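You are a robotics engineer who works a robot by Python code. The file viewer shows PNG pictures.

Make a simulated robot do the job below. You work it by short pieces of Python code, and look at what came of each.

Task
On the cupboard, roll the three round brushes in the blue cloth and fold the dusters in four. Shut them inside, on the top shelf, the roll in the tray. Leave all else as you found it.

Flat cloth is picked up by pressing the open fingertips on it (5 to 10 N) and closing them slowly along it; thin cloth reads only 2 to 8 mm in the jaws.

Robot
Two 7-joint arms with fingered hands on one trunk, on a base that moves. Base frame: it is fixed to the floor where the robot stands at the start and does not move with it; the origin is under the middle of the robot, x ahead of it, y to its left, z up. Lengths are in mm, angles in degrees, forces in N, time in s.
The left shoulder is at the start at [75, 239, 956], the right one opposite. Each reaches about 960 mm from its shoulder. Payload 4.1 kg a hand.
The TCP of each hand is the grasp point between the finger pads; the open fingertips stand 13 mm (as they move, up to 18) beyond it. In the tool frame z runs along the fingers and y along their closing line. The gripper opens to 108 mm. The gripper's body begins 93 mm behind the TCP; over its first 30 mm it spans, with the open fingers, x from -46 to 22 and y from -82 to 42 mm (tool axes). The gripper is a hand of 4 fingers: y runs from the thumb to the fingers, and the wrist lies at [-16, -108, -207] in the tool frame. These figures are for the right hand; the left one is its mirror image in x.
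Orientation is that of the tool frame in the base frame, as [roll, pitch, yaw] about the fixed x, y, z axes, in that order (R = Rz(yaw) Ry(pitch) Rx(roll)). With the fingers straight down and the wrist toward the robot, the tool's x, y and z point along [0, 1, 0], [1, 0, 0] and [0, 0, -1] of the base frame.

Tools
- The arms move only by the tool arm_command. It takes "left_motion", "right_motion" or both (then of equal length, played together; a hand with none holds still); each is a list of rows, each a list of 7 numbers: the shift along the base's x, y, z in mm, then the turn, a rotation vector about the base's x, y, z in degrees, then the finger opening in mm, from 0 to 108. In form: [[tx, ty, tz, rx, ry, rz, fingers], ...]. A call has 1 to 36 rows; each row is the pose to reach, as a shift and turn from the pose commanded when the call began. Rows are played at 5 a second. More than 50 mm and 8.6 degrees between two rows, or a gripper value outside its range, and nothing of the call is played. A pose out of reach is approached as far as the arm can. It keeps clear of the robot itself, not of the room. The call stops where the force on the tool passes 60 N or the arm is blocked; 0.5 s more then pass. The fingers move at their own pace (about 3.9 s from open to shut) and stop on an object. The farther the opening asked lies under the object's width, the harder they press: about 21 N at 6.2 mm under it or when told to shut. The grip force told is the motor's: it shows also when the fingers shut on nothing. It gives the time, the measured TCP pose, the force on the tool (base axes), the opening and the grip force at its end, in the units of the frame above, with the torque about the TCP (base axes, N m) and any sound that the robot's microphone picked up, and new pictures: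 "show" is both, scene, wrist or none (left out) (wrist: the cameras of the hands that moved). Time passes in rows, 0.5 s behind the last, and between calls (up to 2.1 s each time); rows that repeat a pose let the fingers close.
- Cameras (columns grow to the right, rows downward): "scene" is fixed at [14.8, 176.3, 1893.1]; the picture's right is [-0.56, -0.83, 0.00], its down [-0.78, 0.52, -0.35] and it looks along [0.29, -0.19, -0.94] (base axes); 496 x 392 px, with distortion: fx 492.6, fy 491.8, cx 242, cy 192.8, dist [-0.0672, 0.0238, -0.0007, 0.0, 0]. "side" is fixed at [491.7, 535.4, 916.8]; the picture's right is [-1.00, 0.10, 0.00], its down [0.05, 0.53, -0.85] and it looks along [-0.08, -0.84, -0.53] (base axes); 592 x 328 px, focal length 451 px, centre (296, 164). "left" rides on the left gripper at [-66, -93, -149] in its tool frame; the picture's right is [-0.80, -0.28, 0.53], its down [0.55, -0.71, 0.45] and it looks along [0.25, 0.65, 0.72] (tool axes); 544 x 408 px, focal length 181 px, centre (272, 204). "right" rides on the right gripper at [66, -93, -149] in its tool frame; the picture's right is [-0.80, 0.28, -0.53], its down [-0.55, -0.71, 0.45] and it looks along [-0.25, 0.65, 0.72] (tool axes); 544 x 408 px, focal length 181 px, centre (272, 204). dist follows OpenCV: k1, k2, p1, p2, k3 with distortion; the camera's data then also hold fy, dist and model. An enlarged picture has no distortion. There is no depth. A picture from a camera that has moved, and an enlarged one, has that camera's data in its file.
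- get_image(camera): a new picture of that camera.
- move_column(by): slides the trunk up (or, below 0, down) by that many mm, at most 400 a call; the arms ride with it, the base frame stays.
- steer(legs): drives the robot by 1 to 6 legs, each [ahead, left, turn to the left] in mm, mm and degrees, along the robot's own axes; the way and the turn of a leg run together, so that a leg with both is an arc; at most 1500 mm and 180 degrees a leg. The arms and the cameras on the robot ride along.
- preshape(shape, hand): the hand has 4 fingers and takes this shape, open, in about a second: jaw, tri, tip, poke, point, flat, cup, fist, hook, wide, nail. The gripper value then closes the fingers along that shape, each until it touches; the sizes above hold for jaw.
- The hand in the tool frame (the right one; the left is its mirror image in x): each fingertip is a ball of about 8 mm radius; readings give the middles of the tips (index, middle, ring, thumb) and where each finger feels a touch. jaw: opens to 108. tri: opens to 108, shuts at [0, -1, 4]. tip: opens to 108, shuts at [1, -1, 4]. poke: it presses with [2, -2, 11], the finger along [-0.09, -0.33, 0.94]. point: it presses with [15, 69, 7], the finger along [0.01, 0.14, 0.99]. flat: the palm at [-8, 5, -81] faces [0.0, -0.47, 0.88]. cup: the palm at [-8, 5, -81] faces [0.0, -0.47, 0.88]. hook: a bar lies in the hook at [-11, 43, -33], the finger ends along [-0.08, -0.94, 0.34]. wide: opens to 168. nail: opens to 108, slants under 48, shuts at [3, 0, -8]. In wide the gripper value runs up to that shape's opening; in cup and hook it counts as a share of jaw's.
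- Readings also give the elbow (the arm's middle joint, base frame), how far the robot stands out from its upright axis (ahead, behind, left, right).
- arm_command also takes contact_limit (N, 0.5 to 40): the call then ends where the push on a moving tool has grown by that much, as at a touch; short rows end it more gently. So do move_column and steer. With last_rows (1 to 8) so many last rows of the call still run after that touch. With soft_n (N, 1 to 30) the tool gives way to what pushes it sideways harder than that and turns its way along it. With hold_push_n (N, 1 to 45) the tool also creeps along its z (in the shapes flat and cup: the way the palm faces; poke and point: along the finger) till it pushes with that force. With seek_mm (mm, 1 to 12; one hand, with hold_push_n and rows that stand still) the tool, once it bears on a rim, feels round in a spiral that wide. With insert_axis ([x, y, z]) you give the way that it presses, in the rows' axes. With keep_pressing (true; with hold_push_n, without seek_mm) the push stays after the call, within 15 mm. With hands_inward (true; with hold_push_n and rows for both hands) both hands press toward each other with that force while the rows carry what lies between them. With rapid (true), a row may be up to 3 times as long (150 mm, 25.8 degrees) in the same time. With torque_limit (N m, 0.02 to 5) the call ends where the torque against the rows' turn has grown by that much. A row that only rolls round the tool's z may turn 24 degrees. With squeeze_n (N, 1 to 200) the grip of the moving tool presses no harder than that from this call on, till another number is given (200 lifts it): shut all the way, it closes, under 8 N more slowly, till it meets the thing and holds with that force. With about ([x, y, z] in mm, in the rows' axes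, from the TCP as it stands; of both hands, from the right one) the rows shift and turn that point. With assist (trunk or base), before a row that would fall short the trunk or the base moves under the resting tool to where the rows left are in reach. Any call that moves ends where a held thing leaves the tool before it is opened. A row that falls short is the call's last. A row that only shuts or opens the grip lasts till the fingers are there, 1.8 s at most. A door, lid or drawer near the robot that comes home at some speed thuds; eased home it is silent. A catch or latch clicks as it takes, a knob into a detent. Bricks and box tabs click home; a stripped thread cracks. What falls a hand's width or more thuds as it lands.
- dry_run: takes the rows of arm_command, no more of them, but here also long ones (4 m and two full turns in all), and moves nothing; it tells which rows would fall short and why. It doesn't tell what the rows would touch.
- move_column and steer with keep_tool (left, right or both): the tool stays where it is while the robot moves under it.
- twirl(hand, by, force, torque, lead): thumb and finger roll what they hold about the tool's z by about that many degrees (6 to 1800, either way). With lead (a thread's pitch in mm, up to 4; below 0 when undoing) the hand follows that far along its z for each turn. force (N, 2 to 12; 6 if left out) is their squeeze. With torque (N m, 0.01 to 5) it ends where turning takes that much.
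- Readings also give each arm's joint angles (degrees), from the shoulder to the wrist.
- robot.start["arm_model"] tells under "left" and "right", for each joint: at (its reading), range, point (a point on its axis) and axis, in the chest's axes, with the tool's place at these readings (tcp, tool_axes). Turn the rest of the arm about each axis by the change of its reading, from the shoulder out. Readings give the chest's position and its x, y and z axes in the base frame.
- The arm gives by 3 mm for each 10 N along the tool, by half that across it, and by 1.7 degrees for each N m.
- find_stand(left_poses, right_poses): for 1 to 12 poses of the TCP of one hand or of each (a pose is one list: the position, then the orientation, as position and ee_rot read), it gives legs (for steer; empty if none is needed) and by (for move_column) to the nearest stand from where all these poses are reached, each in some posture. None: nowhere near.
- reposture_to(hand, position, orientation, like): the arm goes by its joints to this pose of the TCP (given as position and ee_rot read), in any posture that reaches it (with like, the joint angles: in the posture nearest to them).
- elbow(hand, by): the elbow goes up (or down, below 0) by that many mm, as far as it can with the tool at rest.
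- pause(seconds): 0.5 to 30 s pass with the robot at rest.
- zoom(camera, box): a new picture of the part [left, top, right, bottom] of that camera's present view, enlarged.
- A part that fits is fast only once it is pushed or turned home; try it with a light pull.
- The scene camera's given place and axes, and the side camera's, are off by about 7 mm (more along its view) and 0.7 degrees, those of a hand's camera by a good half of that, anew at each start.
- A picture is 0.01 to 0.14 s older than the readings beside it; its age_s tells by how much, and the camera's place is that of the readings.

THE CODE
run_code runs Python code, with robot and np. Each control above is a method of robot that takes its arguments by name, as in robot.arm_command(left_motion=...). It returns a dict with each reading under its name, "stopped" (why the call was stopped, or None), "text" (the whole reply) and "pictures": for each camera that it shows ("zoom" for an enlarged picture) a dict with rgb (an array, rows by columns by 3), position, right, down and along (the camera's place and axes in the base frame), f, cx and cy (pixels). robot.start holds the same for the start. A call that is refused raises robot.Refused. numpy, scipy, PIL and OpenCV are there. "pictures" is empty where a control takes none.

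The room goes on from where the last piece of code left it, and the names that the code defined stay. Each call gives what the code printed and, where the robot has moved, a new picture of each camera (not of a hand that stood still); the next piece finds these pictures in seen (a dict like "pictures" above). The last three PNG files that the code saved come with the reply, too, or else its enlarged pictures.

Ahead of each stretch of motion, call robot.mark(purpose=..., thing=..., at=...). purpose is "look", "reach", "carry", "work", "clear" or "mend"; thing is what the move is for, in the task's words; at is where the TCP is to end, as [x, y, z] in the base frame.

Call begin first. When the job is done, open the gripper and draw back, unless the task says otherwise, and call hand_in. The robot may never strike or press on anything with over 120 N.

Request:
begin()

```text
The code runs in /workdir/runs/start0.
time_s: 0.0
left_position: [493.7, 167.1, 641.7]
left_ee_rot: [-179.9, 0.0, 90.0]
left_wrist_force: [0.0, 0.0, 0.0]
left_wrist_torque: [0.0, 0.0, 0.0]
left_gripper_width: 107.6
left_finger_force: 0.1
left_shape: jaw
left_fingertips: [[-8.6, 60.8, 4.3], [9.4, 61.5, 3.6], [28.2, 62.6, -0.1], [7.1, -61.7, 2.2]]
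left_joint angles: [12.8, 6.1, -23.8, 135.2, -6.9, -110.9, 25.0]
left_elbow: [186.0, 263.0, 589.0]
right_position: [286.9, -176.0, 520.0]
right_ee_rot: [-179.9, -0.1, 90.2]
right_wrist_force: [0.0, 0.0, 0.0]
right_wrist_torque: [0.0, 0.0, 0.0]
right_gripper_width: 107.9
right_finger_force: 0.0
right_shape: jaw
right_fingertips: [[8.6, 60.6, 4.2], [-10.8, 62.2, 4.4], [-28.4, 62.6, 0.3], [-6.7, -61.0, 1.6]]
right_joint angles: [-34.8, 7.8, -37.7, 143.7, -25.6, -75.7, 20.7]
right_elbow: [-136.0, -256.0, 628.0]
trunk travel left (down, up): [-462.0, 478.0]
robot x, y, heading: [0.4, 4.6, -0.1]
stands out: [580.0, 290.0, 340.0, 330.0]
chest position: [1.2, -0.0, 955.3]
chest axes: [[1.0, 0.0, -0.0013], [0.0, 1.0, 0.0], [0.0013, 0.0, 1.0]]
at 0 s; pictures: scene, right, left, side
```

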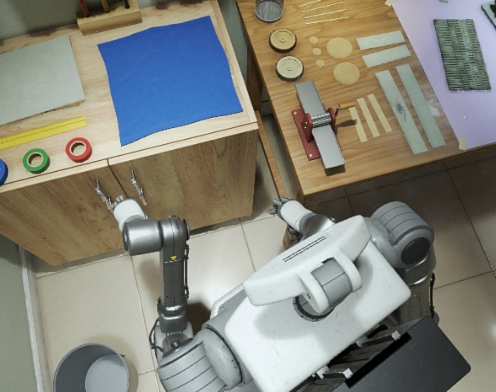

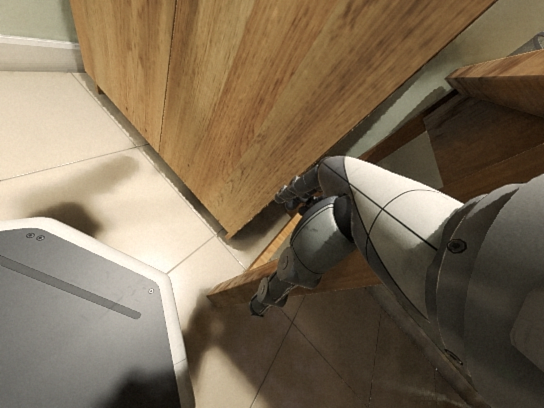

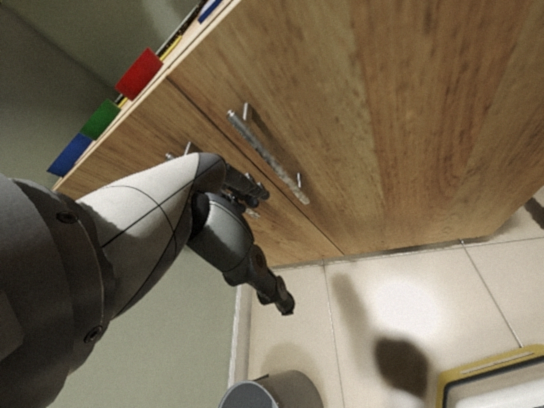

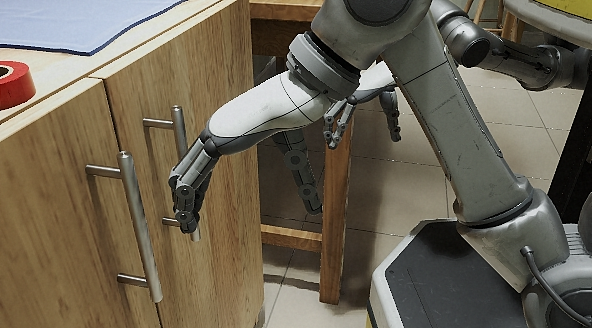

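```python
import numpy as np, cv2
from PIL import Image
print(robot.start.keys())
for k,v in robot.start['pictures'].items():
    print(k,{a:(b if a!='rgb' else b.shape) for a,b in v.items()})
print(robot.start['arm_model'])
r=robot.zoom(camera='scene',box=[0,0,270,200])
print(r['text'])
print({a:(b if a!='rgb' else b.shape) for a,b in r['pictures']['zoom'].items()})
```

```text
dict_keys(['stopped', 'text', 'time_s', 'left_position', 'left_ee_rot', 'left_wrist_force', 'left_wrist_torque', 'left_gripper_width', 'left_finger_force', 'left_shape', 'left_fingertips', 'left_joint angles', 'left_elbow', 'right_position', 'right_ee_rot', 'right_wrist_force', 'right_wrist_torque', 'right_gripper_width', 'right_finger_force', 'right_shape', 'right_fingertips', 'right_joint angles', 'right_elbow', 'trunk travel left (down, up)', 'robot x, y, heading', 'stands out', 'chest position', 'chest axes', 'pictures', 'arm_model'])
scene {'position': array([  14.8,  176.3, 1893.1]), 'right': array([-0.5587, -0.8294,  0.    ]), 'down': array([-0.7777,  0.5239, -0.3475]), 'along': array([ 0.2882, -0.1941, -0.9377]), 'f': 492.6, 'cx': 242.0, 'cy': 192.8, 'fy': 491.8, 'dist': array([-0.0672,  0.0238, -0.0007,  0.    ,  0.    ]), 'model': 'radial', 'age_s': 0.034, 'rgb': (392, 496, 3)}
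right {'position': array([ 193.9, -111.3,  668.8]), 'right': array([ 0.2859, -0.7974,  0.5315]), 'down': array([-0.7044, -0.5509, -0.4477]), 'along': array([ 0.6497, -0.2464, -0.7191]), 'f': 180.6, 'cx': 272.0, 'cy': 204.0, 'age_s': 0.036, 'rgb': (408, 544, 3)}
left {'position': array([400.6, 101.1, 789.9]), 'right': array([-0.2827, -0.798 , -0.5323]), 'down': array([-0.7062,  0.5487, -0.4474]), 'along': array([ 0.6492,  0.2495, -0.7186]), 'f': 180.6, 'cx': 272.0, 'cy': 204.0, 'age_s': 0.046, 'rgb': (408, 544, 3)}
side {'position': array([491.7, 535.4, 916.8]), 'right': array([-0.9954,  0.0959,  0.    ]), 'down': array([ 0.0509,  0.5281, -0.8477]), 'along': array([-0.0813, -0.8438, -0.5305]), 'f': 450.6, 'cx': 296.0, 'cy': 164.0, 'age_s': 0.033, 'rgb': (328, 592, 3)}
{'left': {'at': [12.8, 6.11, -23.81, 135.22, -6.87, -110.88, 24.99], 'range': [[-66.0, 170.0], [-23.0, 147.0], [-147.0, 147.0], [2.0, 144.0], [-164.0, 164.0], [-115.0, 115.0], [-172.0, 172.0]], 'point': [[68.8, 165.7, 0.4], [73.6, 239.1, 0.9], [98.7, 250.5, -110.6], [184.9, 262.6, -366.0], [258.0, 212.7, -300.3], [383.4, 183.1, -105.2], [416.6, 183.1, -149.1]], 'axis': [[0.0004, -0.9553, -0.2955], [0.9749, -0.0655, 0.213], [-0.2188, -0.0992, 0.9707], [-0.4325, -0.8819, -0.1876], [-0.4608, 0.395, -0.7947], [-0.3367, -0.9063, -0.2553], [-0.603, -0.0007, 0.7977]], 'slides': [False, False, False, False, False, False, False], 'tcp': [492.0, 167.1, -312.0], 'tool_axes': [[-0.0003, 1.0, 0.0006], [1.0, 0.0003, 0.0015], [0.0015, 0.0006, -1.0]]}, 'right': {'at': [-34.82, 7.83, -37.67, 143.74, -25.56, -75.66, 20.66], 'range': [[-66.0, 170.0], [-23.0, 147.0], [-147.0, 147.0], [2.0, 144.0], [-164.0, 164.0], [-115.0, 115.0], [-172.0, 172.0]], 'point': [[68.8, -165.7, 0.4], [56.3, -238.1, 4.1], [-8.3, -247.8, -90.4], [-136.7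, -255.6, -327.6], [-37.1, -209.0, -319.6], [177.1, -192.7, -227.4], [210.3, -192.6, -271.3]], 'axis': [[-0.0004, -0.9553, 0.2955], [-0.8217, 0.1687, 0.5444], [-0.5623, -0.0841, -0.8227], [0.4285, -0.8805, -0.2029], [0.8717, 0.3438, 0.3492], [0.284, -0.9352, 0.2116], [0.6027, 0.0025, -0.7979]], 'slides': [False, False, False, False, False, False, False], 'tcp': [285.6, -176.0, -434.2], 'tool_axes': [[-0.0027, 1.0, 0.0012], [1.0, 0.0027, 0.0012], [0.0012, 0.0012, -1.0]]}}
1.80 times; it has an f, cx and cy of its own
{'position': array([  14.8,  176.3, 1893.1]), 'right': array([-0.5587, -0.8294,  0.    ]), 'down': array([-0.7777,  0.5239, -0.3475]), 'along': array([ 0.2882, -0.1941, -0.9377]), 'f': 885.0, 'cx': 445.0, 'cy': 364.7, 'age_s': 0.034, 'rgb': (388, 496, 3)}
at 0 s; pictures: 002_zoom.png
```

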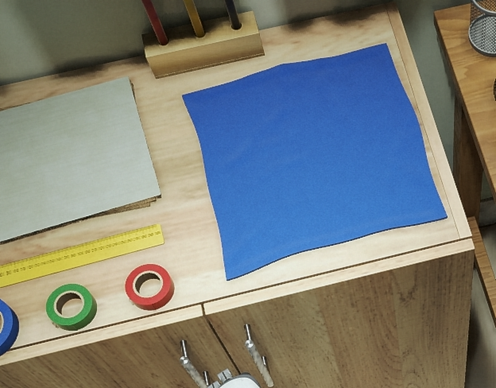

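```python
import os
def up(p,s=2,name='a.png'):
    im=Image.fromarray(p['rgb']); im=im.resize((int(im.width*s),int(im.height*s)),Image.LANCZOS); im.save(name)
r=robot.zoom(camera='scene',box=[50,0,170,90]); z1=r['pictures']['zoom']; up(z1,2,'a.png')
r=robot.zoom(camera='scene',box=[0,20,150,200]); z2=r['pictures']['zoom']; up(z2,2,'b.png')
r=robot.zoom(camera='scene',box=[230,0,496,200]); z3=r['pictures']['zoom']; up(z3,2,'c.png')
```

```text
at 0 s; pictures: a.png, b.png, c.png
```

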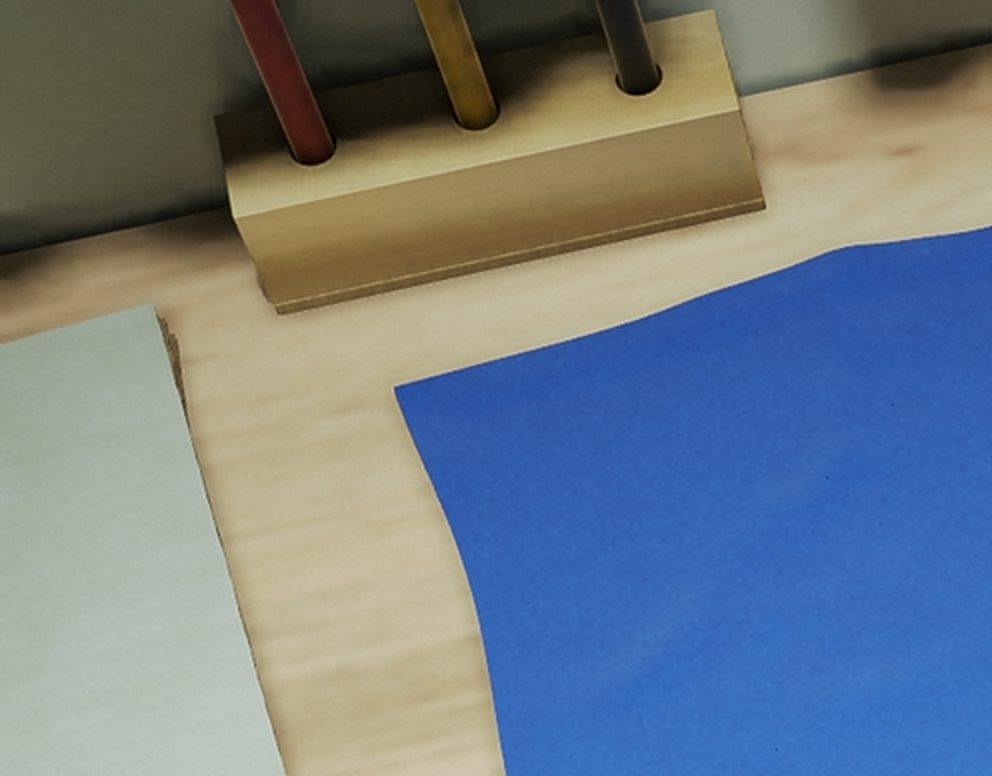

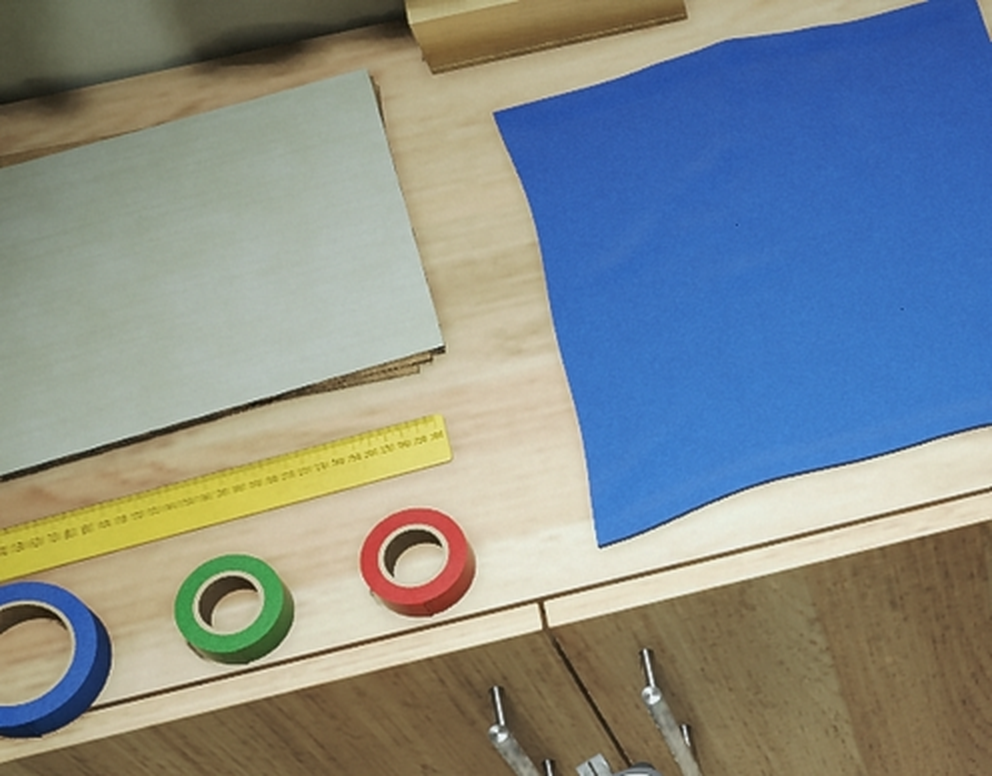

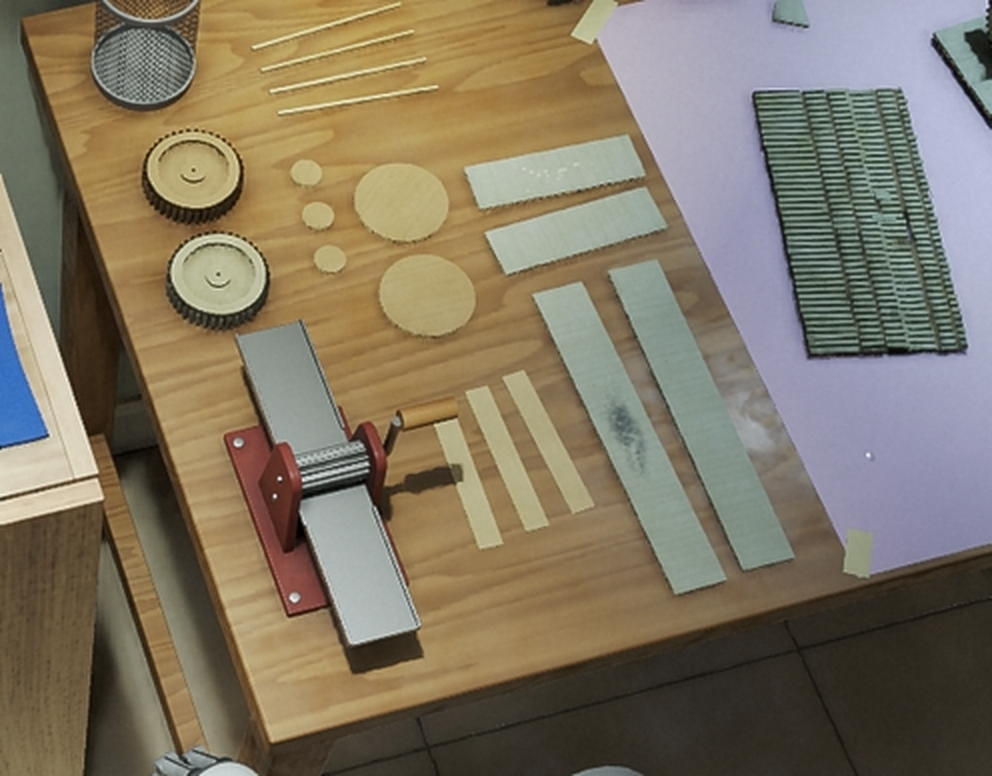

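```python
from scipy.spatial.transform import Rotation as Rot
def ray(p,u,v):
    fx=p['f']; fy=p.get('fy',p['f'])
    if 'dist' in p and p['dist'] is not None:
        K=np.array([[fx,0,p['cx']],[0,fy,p['cy']],[0,0,1.]])
        x,y=cv2.undistortPoints(np.array([[[u,v]]],float),K,np.array(p['dist'],float))[0,0]
    else:
        x=(u-p['cx'])/fx; y=(v-p['cy'])/fy
    d=np.array(p['along'])+x*np.array(p['right'])+y*np.array(p['down'])
    return np.array(p['position'],float),d/np.linalg.norm(d)
def onz(p,u,v,z):
    o,d=ray(p,u,v); return o+d*(z-o[2])/d[2]
def onplane(p,u,v,p0,n):
    o,d=ray(p,u,v); n=np.array(n,float); return o+d*((np.array(p0)-o)@n)/(d@n)
def proj(p,X):
    X=np.array(X,float)-p['position']; z=X@p['along']; x=X@p['right']/z; y=X@p['down']/z
    if 'dist' in p and p['dist'] is not None:
        k1,k2,p1,p2,k3=p['dist']; r2=x*x+y*y; s=1+k1*r2+k2*r2*r2+k3*r2**3
        x,y=x*s+2*p1*x*y+p2*(r2+2*x*x), y*s+p1*(r2+2*y*y)+2*p2*x*y
    return np.array([p['cx']+p['f']*x,p['cy']+p.get('fy',p['f'])*y])
def tri(obs):
    A=np.zeros((3,3));b=np.zeros(3);R=[]
    for p,u,v in obs:
        o,d=ray(p,u,v);M=np.eye(3)-np.outer(d,d);A+=M;b+=M@o;R.append((o,M))
    X=np.linalg.solve(A,b)
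    return X,[round(float(np.linalg.norm(M@(X-o))),1) for o,M in R]
np.set_printoptions(precision=1,suppress=True)
S0=robot.start['pictures']
up(S0['left'],2,'a.png'); up(S0['side'],2,'b.png'); up(S0['right'],2,'c.png')
```

```text
at 0 s; pictures: a.png, b.png, c.png
```

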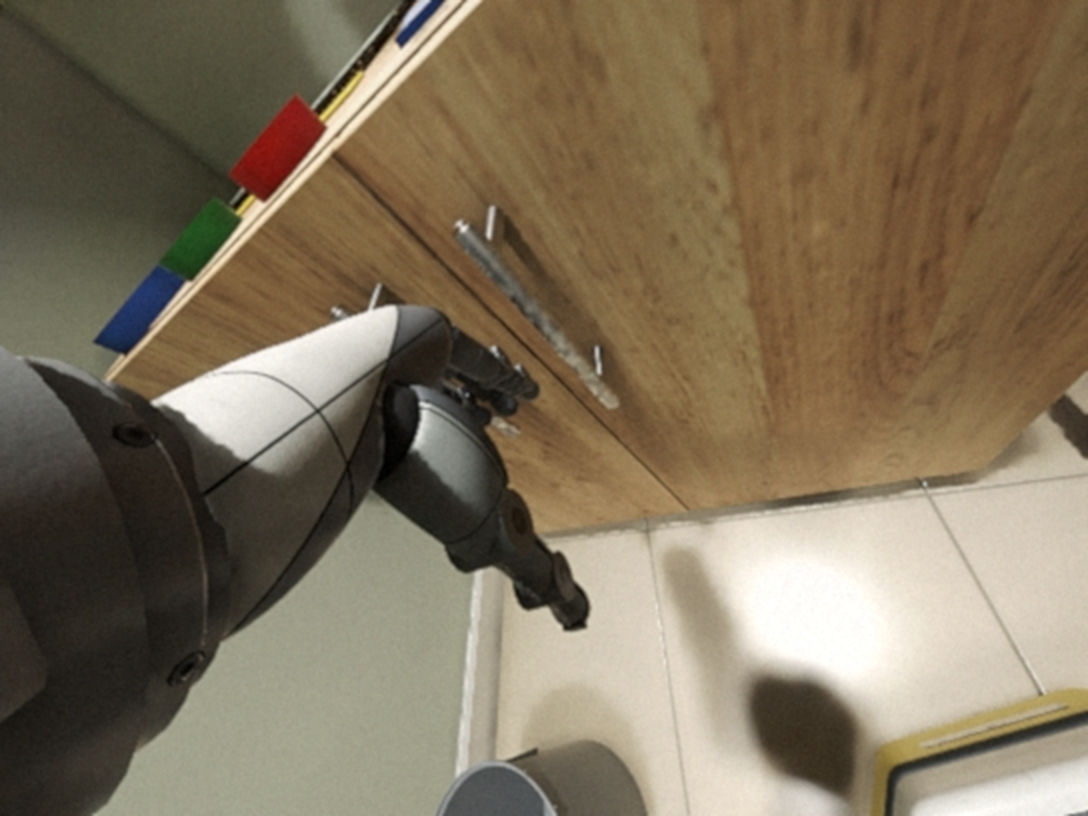

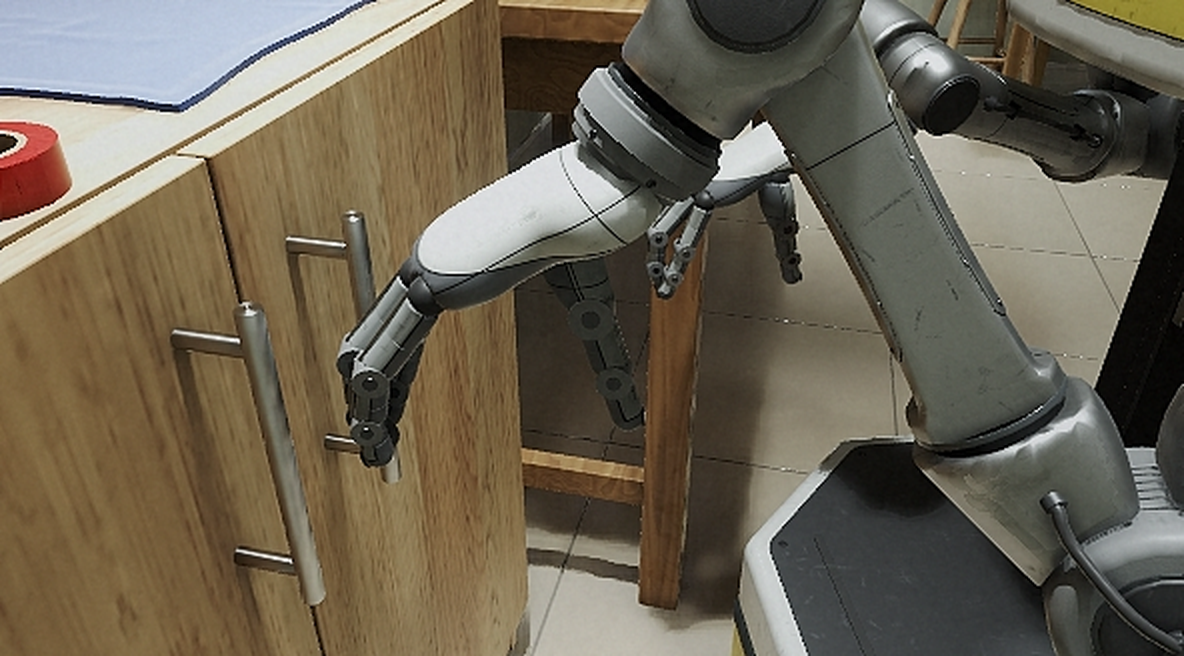

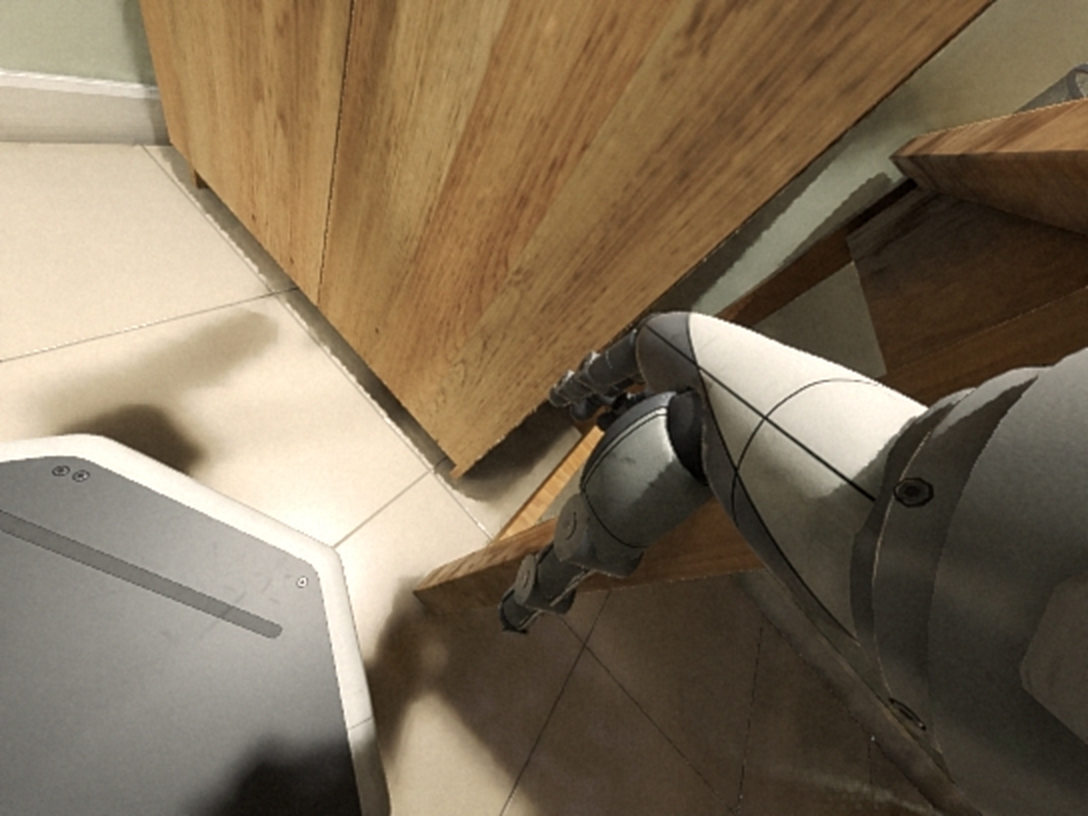

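```python
def h(p,u,v,s=2): return (p,(u+0.5)/s-0.5,(v+0.5)/s-0.5)
sd=S0['side'];lf=S0['left'];rt=S0['right'];sc=S0['scene']
F={'gap':[h(z2,545,628),h(sd,207,158),h(lf,333,155)],
'rh top':[h(z2,652,694),h(sd,353,214),h(lf,460,227)],
'lh top':[h(z2,500,735),h(sd,249,308),h(lf,336,312)],
'r post':[h(z2,646,650),h(sd,288,245),h(lf,493,208)],
'l post':[h(z2,496,688),h(sd,172,338),h(lf,381,286)],
'cloth':[h(z2,599,547),h(sd,183,108),h(lf,398,43)],
'rh bot':[h(sd,392,480),h(lf,613,404)],
'r post2':[h(sd,326,441),h(lf,597,347)],
'gapbot':[h(lf,689,510),h(rt,318,308)],
'rbot':[h(lf,985,468),h(rt,455,470)],
}
for k,v in F.items(): print(k,tri(v), tri(v[:2])[0], tri(v[-2:])[0])
```

```text
gap (array([613.2, 167.5, 774.8]), [14.1, 5.2, 12.2]) [607.5 180.  781. ] [620.5 156.7 774.4]
rh top (array([561.5, 136. , 733.2]), [13.6, 6.4, 10.6]) [558.3 146.8 738.1] [568.9 126.3 732. ]
lh top (array([592.2, 223.2, 732.7]), [16.2, 6.1, 12.4]) [584.5 235.3 741.7] [599.  212.8 732. ]
r post (array([597.3, 123.8, 715. ]), [13.7, 5.7, 12.3]) [594.  135.2 718.5] [606.5 113.  712.7]
l post (array([629.1, 211. , 714.5]), [16.3, 5.4, 13.3]) [620.7 224.1 723.9] [637.5 200.5 713.1]
cloth (array([635.2, 116.1, 781.4]), [12.6, 4.8, 12.2]) [631.5 128.5 785.8] [643.7 104.3 780.8]
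rh bot (array([569.9, 126.6, 562.2]), [0.2, 0.2]) [569.9 126.6 562.2] [569.9 126.6 562.2]
r post2 (array([607.3, 112.9, 584.3]), [1.0, 1.0]) [607.3 112.9 584.3] [607.3 112.9 584.3]
gapbot (array([636.7, 159.7,  51.7]), [0.5, 0.5]) [636.7 159.7  51.7] [636.7 159.7  51.7]
rbot (array([ 490. , -206.3,   79.1]), [5.5, 5.5]) [ 490.  -206.3   79.1] [ 490.  -206.3   79.1]
at 0 s; pictures: none, as the robot has not moved
```

```python
r=robot.zoom(camera='side',box=[0,0,200,110]); up(r['pictures']['zoom'],2,'a.png')
r=robot.zoom(camera='scene',box=[90,0,260,155]); z4=r['pictures']['zoom']
g=z4['rgb'].astype(float)[:,:,2]
g=cv2.GaussianBlur(g,(0,0),1.2); g=g-cv2.GaussianBlur(g,(0,0),15)
Image.fromarray(np.clip(128+g*14,0,255).astype(np.uint8)).resize((g.shape[1]*2,g.shape[0]*2)).save('b.png')
r=robot.zoom(camera='side',box=[400,0,592,130]); up(r['pictures']['zoom'],2,'c.png')
```

```text
at 0 s; pictures: a.png, b.png, c.png
```

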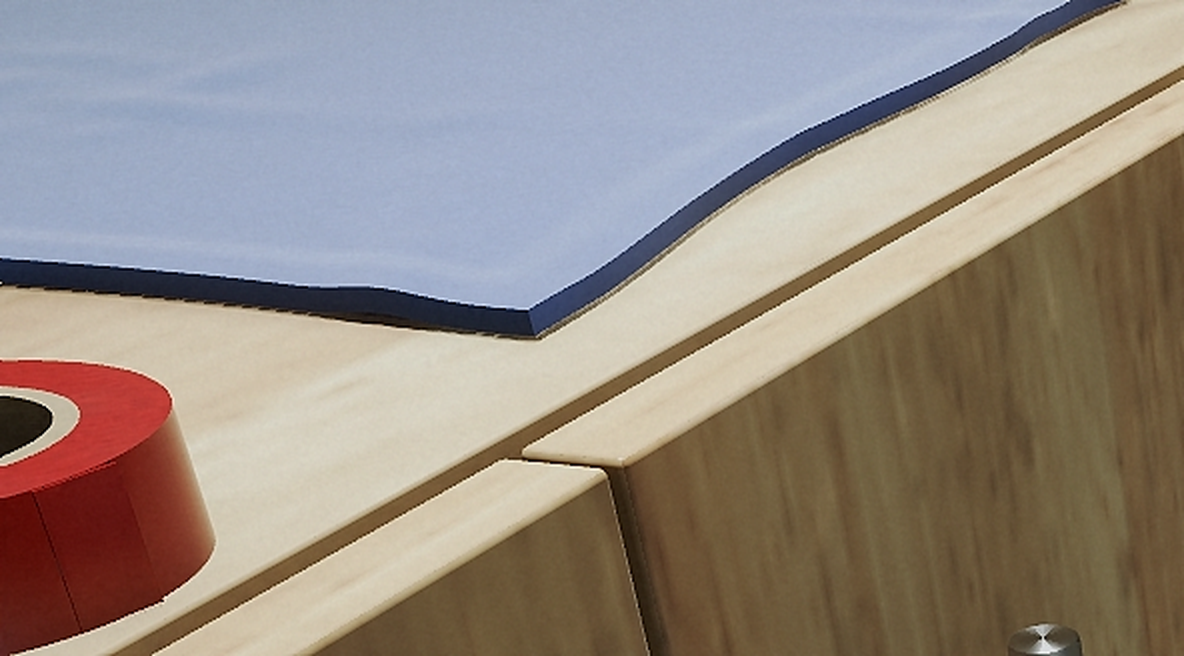

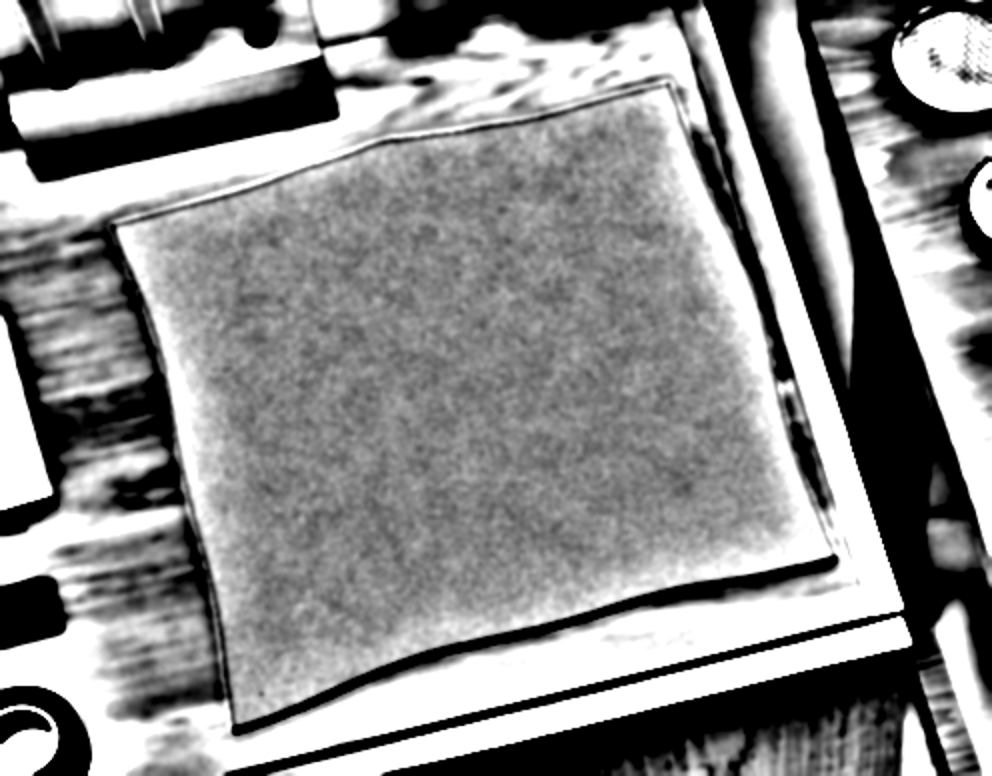

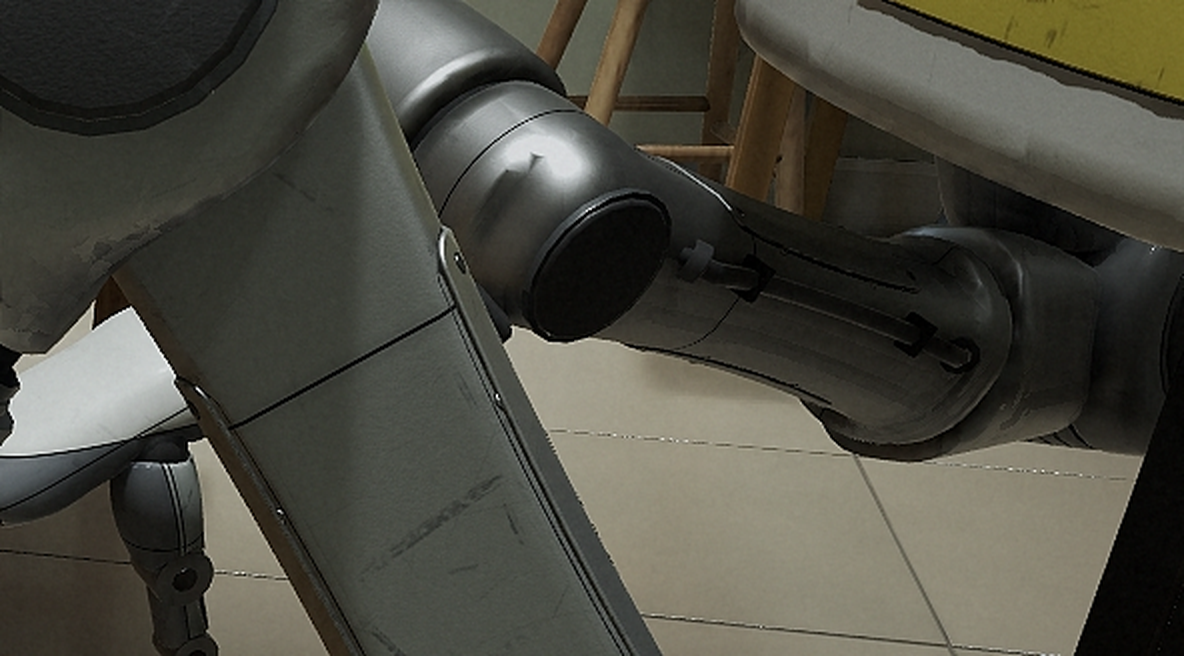

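```python
from scipy.optimize import least_squares
# bundle: small corrections for scene, side, left, right cameras
def corr(p,c):
    q=dict(p); R=Rot.from_rotvec(np.radians(c[3:6])).as_matrix()
    q['position']=np.array(p['position'])+c[:3]
    for k in('right','down','along'): q[k]=R@np.array(p[k])
    return q
camid={id(z2):0,id(sd):1,id(lf):2,id(rt):3,id(sc):0,id(z4):0}
F['rtop']=[h(z4,908,647),h(sd,497,-9)]
del F['rtop']; del F['rbot']
names=list(F.keys())
def res(x):
    C=x[:24].reshape(4,6); P=x[24:].reshape(-1,3); out=[]
    for i,k in enumerate(names):
        for p,u,v in F[k]:
            q=corr(p,C[camid[id(p)]]); out+=list((proj(q,P[i])-[u,v])/0.7)
    sg=np.array([[5,5,7,.5,.5,.5],[5,5,7,.5,.5,.5],[2.5,2.5,2.5,.3,.3,.3],[2.5,2.5,2.5,.3,.3,.3]])
    out+=list((C/sg).ravel())
    return np.array(out)
x0=np.r_[np.zeros(24),np.array([tri(F[k])[0] for k in names]).ravel()]
s=least_squares(res,x0); C=s.x[:24].reshape(4,6); P=s.x[24:].reshape(-1,3)
np.set_printoptions(precision=2); print(C); np.set_printoptions(precision=1)
for k,p in zip(names,P): print(k,p)
print(s.cost)
CS=C[0];CD=C[1]
zz=corr(z4,CS)
for n,(u,v) in {'door r top front':(910,647),'top r front':(903,609),'top r back':(706,5),'cloth nl':(234,733),'cloth nr':(836,562),'cloth fr':(670,80),'cloth fl':(114,224),'rack fl':(41,181),'rack fr':(338,118)}.items():
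    print(n,onz(*h(zz,u,v),777))
```

```text
[[ 1.92 -3.95 -1.12 -0.37 -0.65 -1.02]
 [-0.82  4.07 -0.98 -0.49  0.07  0.19]
 [-0.03 -0.3   0.32  0.03  0.05  0.15]
 [-0.25  0.27 -0.06  0.04  0.04  0.05]]
gap [621.9 157.3 774.9]
rh top [569.6 126.1 732.3]
lh top [599.7 213.6 732.2]
r post [607.2 112.9 713.2]
l post [638.1 201.3 713.1]
cloth [645.6 104.6 781.7]
rh bot [570.  126.5 563.2]
r post2 [607.4 113.  584.9]
gapbot [635.8 160.5  51.6]
15.66883921938571
door r top front [ 489.6 -207.6  777. ]
top r front [ 510.  -217.7  777. ]
top r back [ 901.3 -356.6  777. ]
cloth nl [648.3 105.5 777. ]
cloth nr [ 553.2 -205.2  777. ]
cloth fr [ 867.9 -309.2  777. ]
cloth fl [963.    1.7 777. ]
rack fl [1012.7   21.2  777. ]
rack fr [ 954.3 -138.9  777. ]
at 0 s; pictures: none, as the robot has not moved
```

```python
TH=np.radians(-19.9); U=np.array([np.cos(TH),np.sin(TH),0]); V=np.array([-np.sin(TH),np.cos(TH),0]); Z=np.array([0,0,1.]); O=np.array([621.9,157.3,0])
def W(u,v,z): return O+u*U+v*V+z*Z
def Cc(X): X=np.array(X,float)-O; return np.array([X@U,X@V,X@Z])
def projN(p,X):
    X=X-p['position']; z=X@p['along']; z=np.where(z<1,np.nan,z); x=X@p['right']/z; y=X@p['down']/z
    if 'dist' in p and p['dist'] is not None:
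        k1,k2,p1,p2,k3=p['dist']; r2=x*x+y*y; s=1+k1*r2+k2*r2*r2+k3*r2**3
        x,y=x*s+2*p1*x*y+p2*(r2+2*x*x), y*s+p1*(r2+2*y*y)+2*p2*x*y
    return np.nan_to_num(p['cx']+p['f']*x,nan=-1e4),np.nan_to_num(p['cy']+p.get('fy',p['f'])*y,nan=-1e4)
def ortho(p,z,ur,vr,sc_=2.0,name='a.png',grid=50):
    us=np.arange(ur[1],ur[0],-1/sc_); vs=np.arange(vr[1],vr[0],-1/sc_)
    VV,UU=np.meshgrid(vs,us); X=O+UU[...,None]*U+VV[...,None]*V+z*Z
    a,b=projN(p,X); im=cv2.remap(p['rgb'],a.astype(np.float32),b.astype(np.float32),cv2.INTER_CUBIC)
    raw=im.copy()
    if grid:
        ov=im.copy()
        for u in range(int(np.ceil(ur[0]/grid))*grid,int(ur[1])+1,grid):
            y=int(round((ur[1]-u)*sc_)); cv2.line(ov,(0,y),(im.shape[1],y),(255,255,255),1); cv2.putText(im,str(u),(2,y-2),0,0.4,(255,0,255),1);cv2.putText(ov,str(u),(2,y-2),0,0.4,(255,0,255),1)
        for v in range(int(np.ceil(vr[0]/grid))*grid,int(vr[1])+1,grid):
            x=int(round((vr[1]-v)*sc_)); cv2.line(ov,(x,0),(x,im.shape[0]),(255,255,255),1); cv2.putText(im,str(v),(x+2,12),0,0.4,(255,0,255),1);cv2.putText(ov,str(v),(x+2,12),0,0.4,(255,0,255),1)
        im=cv2.addWeighted(im,0.7,ov,0.3,0)
    if name: Image.fromarray(im).save(name)
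    return raw
scc=corr(sc,CS)
ortho(corr(z1,CS),777,(250,520),(-220,60),3,'c.png');
ortho(scc,777,(-100,550),(-500,450),1.2,'a.png');
ortho(scc,0,(-1100,700),(-1400,800),0.5,'b.png',100);
print('robot',Cc([0,0,0]),'L',Cc(robot.start['left_position']),'R',Cc(robot.start['right_position']))
for k,p in zip(names,P): print(k,Cc(p))
```

```text
robot [-531.2 -359.6    0. ] L [-123.9  -34.4  641.7] R [-201.5 -427.4  520. ]
gap [  0.   -0.  774.9]
rh top [-38.5 -47.2 732.3]
lh top [-40.1  45.3 732.2]
r post [  1.3 -46.8 713.2]
l post [  0.2  46.9 713.1]
cloth [ 40.2 -41.4 781.7]
rh bot [-38.3 -46.6 563.2]
r post2 [  1.5 -46.6 584.9]
gapbot [12.   7.7 51.6]
at 0 s; pictures: c.png, a.png, b.png
```

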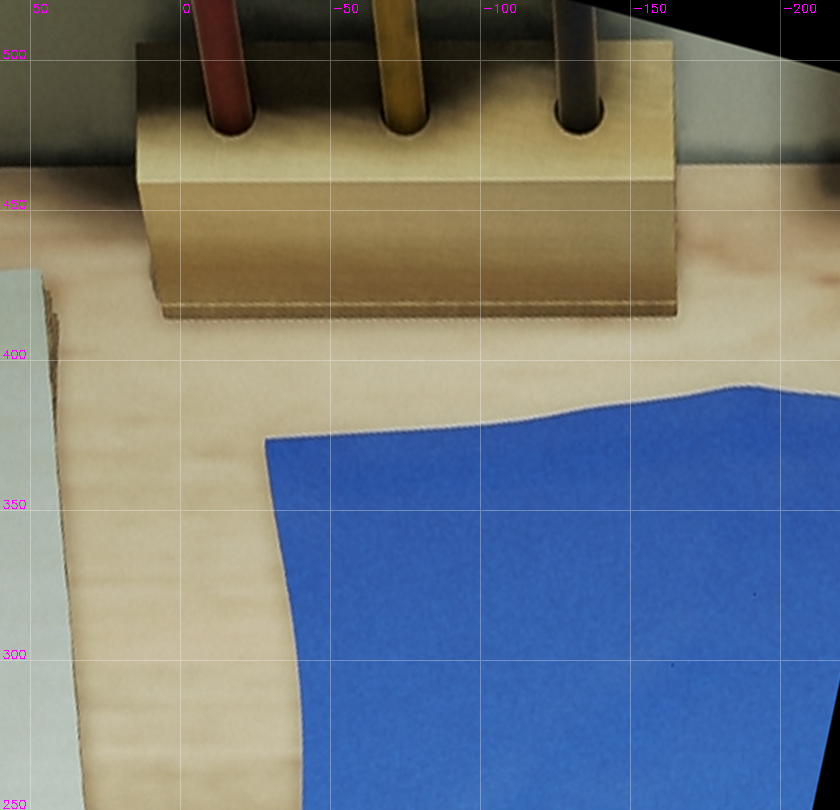

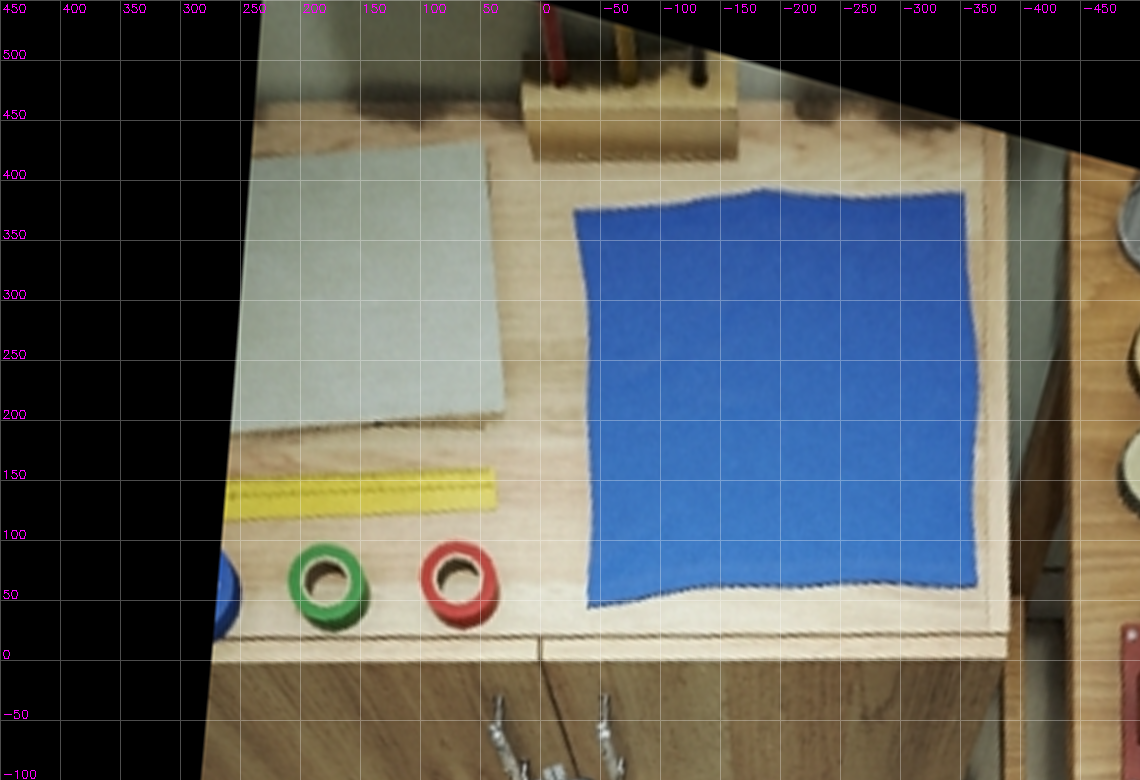

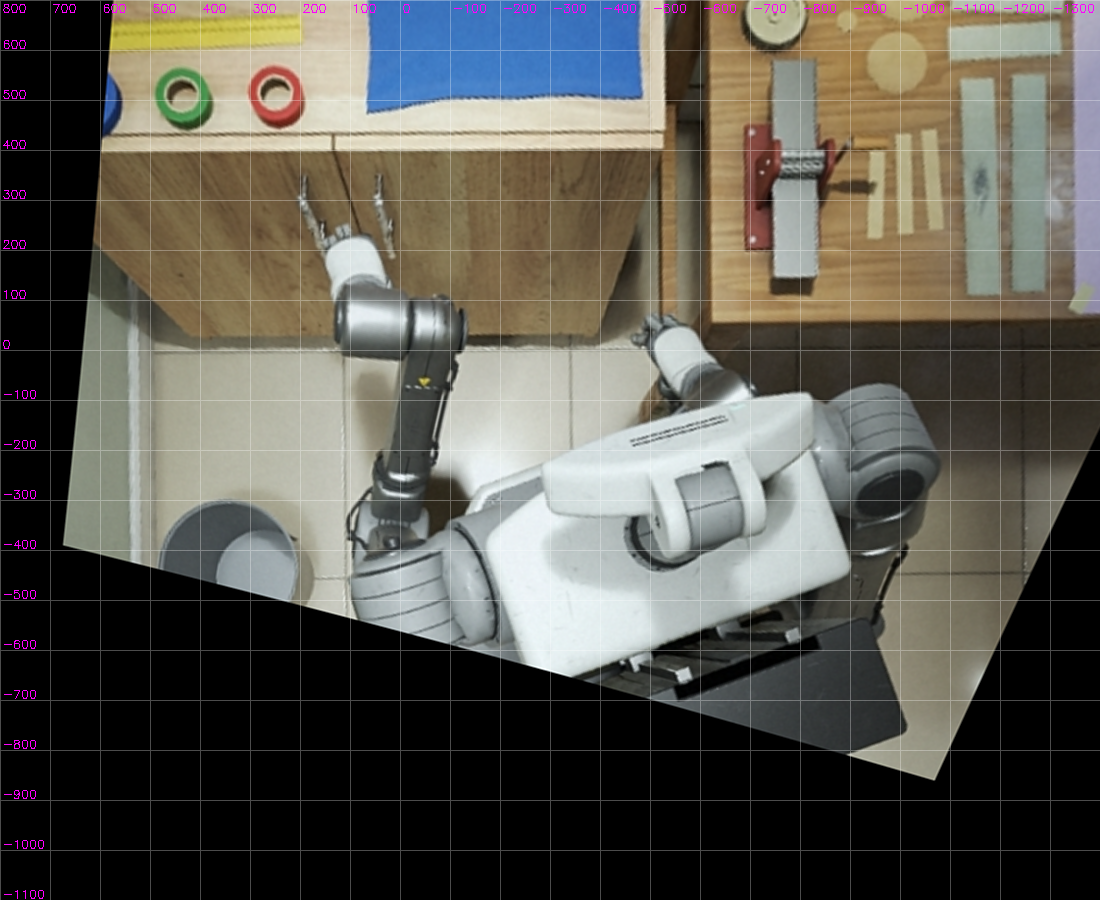

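```python
for z in (150,200,250,300,350):
    print(z,[onz(*h(rt,u,v),z) for u,v in [(95,435),(338,548),(372,722)]],[onz(*h(sd,u,v),z) for u,v in [(748,543),(845,441)]],[onz(*h(lf,u,v),z) for u,v in [(880,745),(1050,690)]])
print('head',onplane(scc,303,250,[0,0,0],[0,1,0]),onplane(scc,310,283,[0,0,0],[0,1,0]))
print('leg foot side',Cc(onz(*h(sd,640,605),0)),Cc(onz(*h(sd,678,608),0)),'right',Cc(onz(*h(rt,415,592),0)),Cc(onz(*h(rt,437,612),0)))
print('table corner',tri([h(corr(z3,CS),272,745),h(sd,648,10)]))
for z in (700,740,780): print(z,Cc(onz(*h(corr(z3,CS),272,745),z)),Cc(onz(*h(corr(z3,CS),22,22),z)))
X,e=tri([h(corr(z3,CS),22,22),h(rt,892,155)]);print(Cc(X),e)
AM=robot.start['arm_model']
def fk(side,q,chest=None,cax=None):
    m=AM[side]; R=np.eye(3); t=np.zeros(3); pts=[]; axs=[]
    for i in range(7):
        p=np.array(m['point'][i]); a=np.array(m['axis'][i]); a=a/np.linalg.norm(a)
        pts.append(R@p+t); axs.append(R@a)
        Ri=Rot.from_rotvec(a*np.radians(q[i]-m['at'][i])).as_matrix()
        t=R@(p-Ri@p)+t; R=R@Ri
    tcp=R@np.array(m['tcp'])+t; Rt=R@np.array(m['tool_axes']).T
    pts=np.array(pts);axs=np.array(axs)
    if chest is not None:
        A=np.array(cax).T; tcp=A@tcp+chest; Rt=A@Rt; pts=pts@A.T+chest; axs=axs@A.T
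    return tcp,Rt,pts,axs
st=robot.start
print(fk('left',st['left_joint angles'],np.array(st['chest position']),st['chest axes']))
t,R_,pts,_=fk('left',[0,0,0,0,0,0,0]);print(t,R_,pts)
```

```text
150 [array([282.8, 147.7, 150. ]), array([ 286.8, -112.7,  150. ]), array([ 156.5, -242.3,  150. ])] [array([ 239.4, -199.2,  150. ]), array([  65.3, -369.6,  150. ])] [array([294.1, 108.7, 150. ]), array([295.8, -54.1, 150. ])]
200 [array([274.2, 122.7, 200. ]), array([ 277.9, -112.6,  200. ]), array([ 160.1, -229.7,  200. ])] [array([ 255.8, -151.3,  200. ]), array([  93.1, -310.6,  200. ])] [array([302.4, 108.1, 200. ]), array([304., -42., 200.])]
250 [array([265.7,  97.8, 250. ]), array([ 268.9, -112.5,  250. ]), array([ 163.7, -217. ,  250. ])] [array([ 272.3, -103.4,  250. ]), array([ 120.9, -251.6,  250. ])] [array([310.7, 107.5, 250. ]), array([312.2, -29.9, 250. ])]
300 [array([257.1,  72.8, 300. ]), array([ 260. , -112.3,  300. ]), array([ 167.3, -204.4,  300. ])] [array([288.8, -55.5, 300. ]), array([ 148.7, -192.6,  300. ])] [array([319.1, 106.9, 300. ]), array([320.4, -17.8, 300. ])]
350 [array([248.5,  47.8, 350. ]), array([ 251. , -112.2,  350. ]), array([ 170.9, -191.8,  350. ])] [array([305.2,  -7.6, 350. ]), array([ 176.5, -133.6,  350. ])] [array([327.4, 106.4, 350. ]), array([328.6,  -5.6, 350. ])]
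head [ 111.9    0.  1204.9] [  75.5    0.  1110. ]
leg foot side [-112.8 -473.3    0. ] [-161.  -480.7   -0. ] right [-158.2 -493.3    0. ] [-153.2 -542.3    0. ]
table corner (array([ 331. , -220.9,  731.8]), [43.6, 43.6])
700 [-179.9 -464.2  700. ] [ 495.  -459.2  700. ]
740 [-193.1 -455.1  740. ] [ 459.1 -450.2  740. ]
780 [-206.4 -445.9  780. ] [ 423.2 -441.2  780. ]
[ 474.3 -453.1  723. ] [0.9, 0.9]
(array([492.8, 167.2, 642.6]), array([[-0.,  1., -0.],
       [ 1.,  0.,  0.],
       [ 0., -0., -1.]]), array([[ 70. , 165.7, 955.6],
       [ 74.8, 239.1, 956.1],
       [ 99.8, 250.5, 844.6],
       [185.6, 262.5, 589.1],
       [258.8, 212.7, 654.6],
       [384.5, 183.1, 849.6],
       [417.7, 183.1, 805.6]]), array([[ 0. , -1. , -0.3],
       [ 1. , -0.1,  0.2],
       [-0.2, -0.1,  1. ],
       [-0.4, -0.9, -0.2],
       [-0.5,  0.4, -0.8],
       [-0.3, -0.9, -0.3],
       [-0.6, -0. ,  0.8]]))
[  32.   288.3 -943.1] [[ 0.   0.8 -0.6]
 [ 1.  -0.   0. ]
 [-0.  -0.6 -0.8]] [[  68.8  165.7    0.4]
 [  68.8  239.3    0.4]
 [  68.9  239.3 -114.5]
 [ 100.8  239.3 -382.4]
 [  69.4  239.2 -488.1]
 [  69.7  304.4 -712.6]
 [  69.8  304.4 -767.6]]
at 0 s; pictures: none, as the robot has not moved
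```

```python
from scipy.spatial.transform import Slerp
from scipy.interpolate import PchipInterpolator
last=dict(robot.start)
def upd(r):
    for k,v in r.items():
        if k not in('pictures',): last[k]=v
    return r
def pose(side):
    return np.array(last[side+'_position'],float), Rot.from_euler('xyz',last[side+'_ee_rot'],degrees=True)
GR={'left':108.,'right':108.}
def Rax(z,y):
    z=np.array(z,float);z/=np.linalg.norm(z);y=np.array(y,float);y=y-z*(y@z);y/=np.linalg.norm(y)
    return Rot.from_matrix(np.c_[np.cross(y,z),y,z])
def rv(ax,deg): ax=np.array(ax,float); return Rot.from_rotvec(ax/np.linalg.norm(ax)*np.radians(deg))
RD=Rax(-Z,U)   # fingers down, square to the cupboard
def curve(side,wps,start=None,smooth=True):
    p0,R0=start if start is not None else pose(side)
    Ps=[p0];Rs=[R0];Gs=[GR[side]]
    for w in wps:
        Ps.append(np.array(w[0],float) if w[0] is not None else Ps[-1]); Rs.append(w[1] if w[1] is not None else Rs[-1]); Gs.append(w[2] if len(w)>2 and w[2] is not None else Gs[-1])
    Ps=np.array(Ps)
    d=[max(np.linalg.norm(Ps[i+1]-Ps[i])/50,np.degrees((Rs[i+1]*Rs[i].inv()).magnitude())/8.6,0.05) for i in range(len(wps))]
    s=np.r_[0,np.cumsum(d)]
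    sl=Slerp(s,Rot.concatenate(Rs))
    if smooth and len(s)>2: f=PchipInterpolator(s,Ps)
    else: f=lambda t: np.array([np.interp(t,s,Ps[:,k]) for k in range(3)]).T
    return dict(L=s[-1],f=f,sl=sl,g=lambda t:np.interp(t,s,Gs),p0=p0,R0=R0)
def ease(n,a=0.22):
    t=np.linspace(0,1,400); a=max(a,1e-3); v=np.minimum(1,np.minimum(t/a+0.25,(1-t)/a+0.15)); c=np.r_[0,np.cumsum((v[1:]+v[:-1])/2)]; c/=c[-1]
    return np.interp(np.arange(1,n+1)/n,t,c)
def mkrows(c,n,a=0.22):
    t=np.clip(ease(n,a)*c['L'],0,c['L']); P=c['f'](t); R=c['sl'](t)
    return np.c_[P-c['p0'],np.degrees((R*c['R0'].inv()).as_rotvec()),c['g'](t)]
def okrows(r,lim=0.97):
    q=np.vstack([np.zeros(7),r]); dp=np.linalg.norm(np.diff(q[:,:3],axis=0),axis=1).max()
    R=Rot.from_rotvec(np.radians(q[:,3:6])); da=np.degrees((R[1:]*R[:-1].inv()).magnitude()).max()
    return dp<50*lim and da<8.6*lim
def plan(left=None,right=None,n=None,speed=0.8,smooth=True,a=0.22):
    cs={s:curve(s,w,smooth=smooth) for s,w in(('left',left),('right',right)) if w}
    if n is None: n=max(2,int(np.ceil(max(c['L'] for c in cs.values())/speed*1.15)))
    n=min(n,36)
    while True:
        rows={s:mkrows(c,n,a) for s,c in cs.items()}
        if all(okrows(r) for r in rows.values()): break
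        n+=1
    return rows
def brief(r,sides=('left','right')):
    print('t',r.get('time_s'),'stopped',r.get('stopped'))
    for s in sides:
        if s+'_position' in r: print(s,'C',Cc(r[s+'_position']),'rot',r[s+'_ee_rot'],'F',r[s+'_wrist_force'],'w',r[s+'_gripper_width'],'gf',r[s+'_finger_force'],'q',r[s+'_joint angles'],'elb',Cc(r[s+'_elbow']))
    for l in r['text'].split('\n'):
        if not any(l.startswith(k) for k in('time_s','left_pos','right_pos','left_ee','right_ee','left_wrist','right_wrist','left_grip','right_grip','left_finger_','right_finger_','left_fingertips','right_fingertips','left_shape','right_shape','left_joint','right_joint','left_elbow','right_elbow','chest','stands','trunk tr','robot x')): print('  |',l)
def play(rows,quiet=False,**kw):
    r=upd(robot.arm_command(**{s+'_motion':np.round(v,2).tolist() for s,v in rows.items()},**kw))
    for s,v in rows.items(): GR[s]=float(v[-1][6])
    if not quiet: brief(r,list(rows.keys()))
    return r
def go(left=None,right=None,n=None,speed=0.8,smooth=True,a=0.22,**kw):
    return play(plan(left,right,n,speed,smooth,a),**kw)
def dry(left=None,right=None,n=None,speed=0.8,smooth=True):
    rows=plan(left,right,n,speed,smooth); r=robot.dry_run(**{s+'_motion':np.round(v,2).tolist() for s,v in rows.items()}); print(len(list(rows.values())[0]),'rows:',r['text']); return r
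pR,RR=pose('right')
w1=[(np.array([300,-110,545.]),rv([0,1,0],-8)*RR),(np.array([395,-105,660.]),rv([0,1,0],-28)*RR)]
r=dry(right=w1); print(r.keys())
print(Cc(w1[-1][0]))
```

```text
7 rows: right hand would fall short: row 3, 4, 5, 6, 7 (row 3: the arm would meet the robot's body; short by 14.0 mm and 3.0 degrees; another posture of the arm reaches the last pose; with assist the robot looks for a place from which the rows are in reach)
right fingertips at the last pose, as now bent (base frame): [[450.0, -96.0, 686.0], [451.0, -115.0, 686.0], [449.0, -133.0, 690.0], [342.0, -112.0, 630.0]]
dict_keys(['stopped', 'text', 'right hand would fall short', 'right fingertips at the last pose, as now bent (base frame)', 'pictures'])
[-124.1 -323.9  660. ]
at 0 s; pictures: scene, side
```

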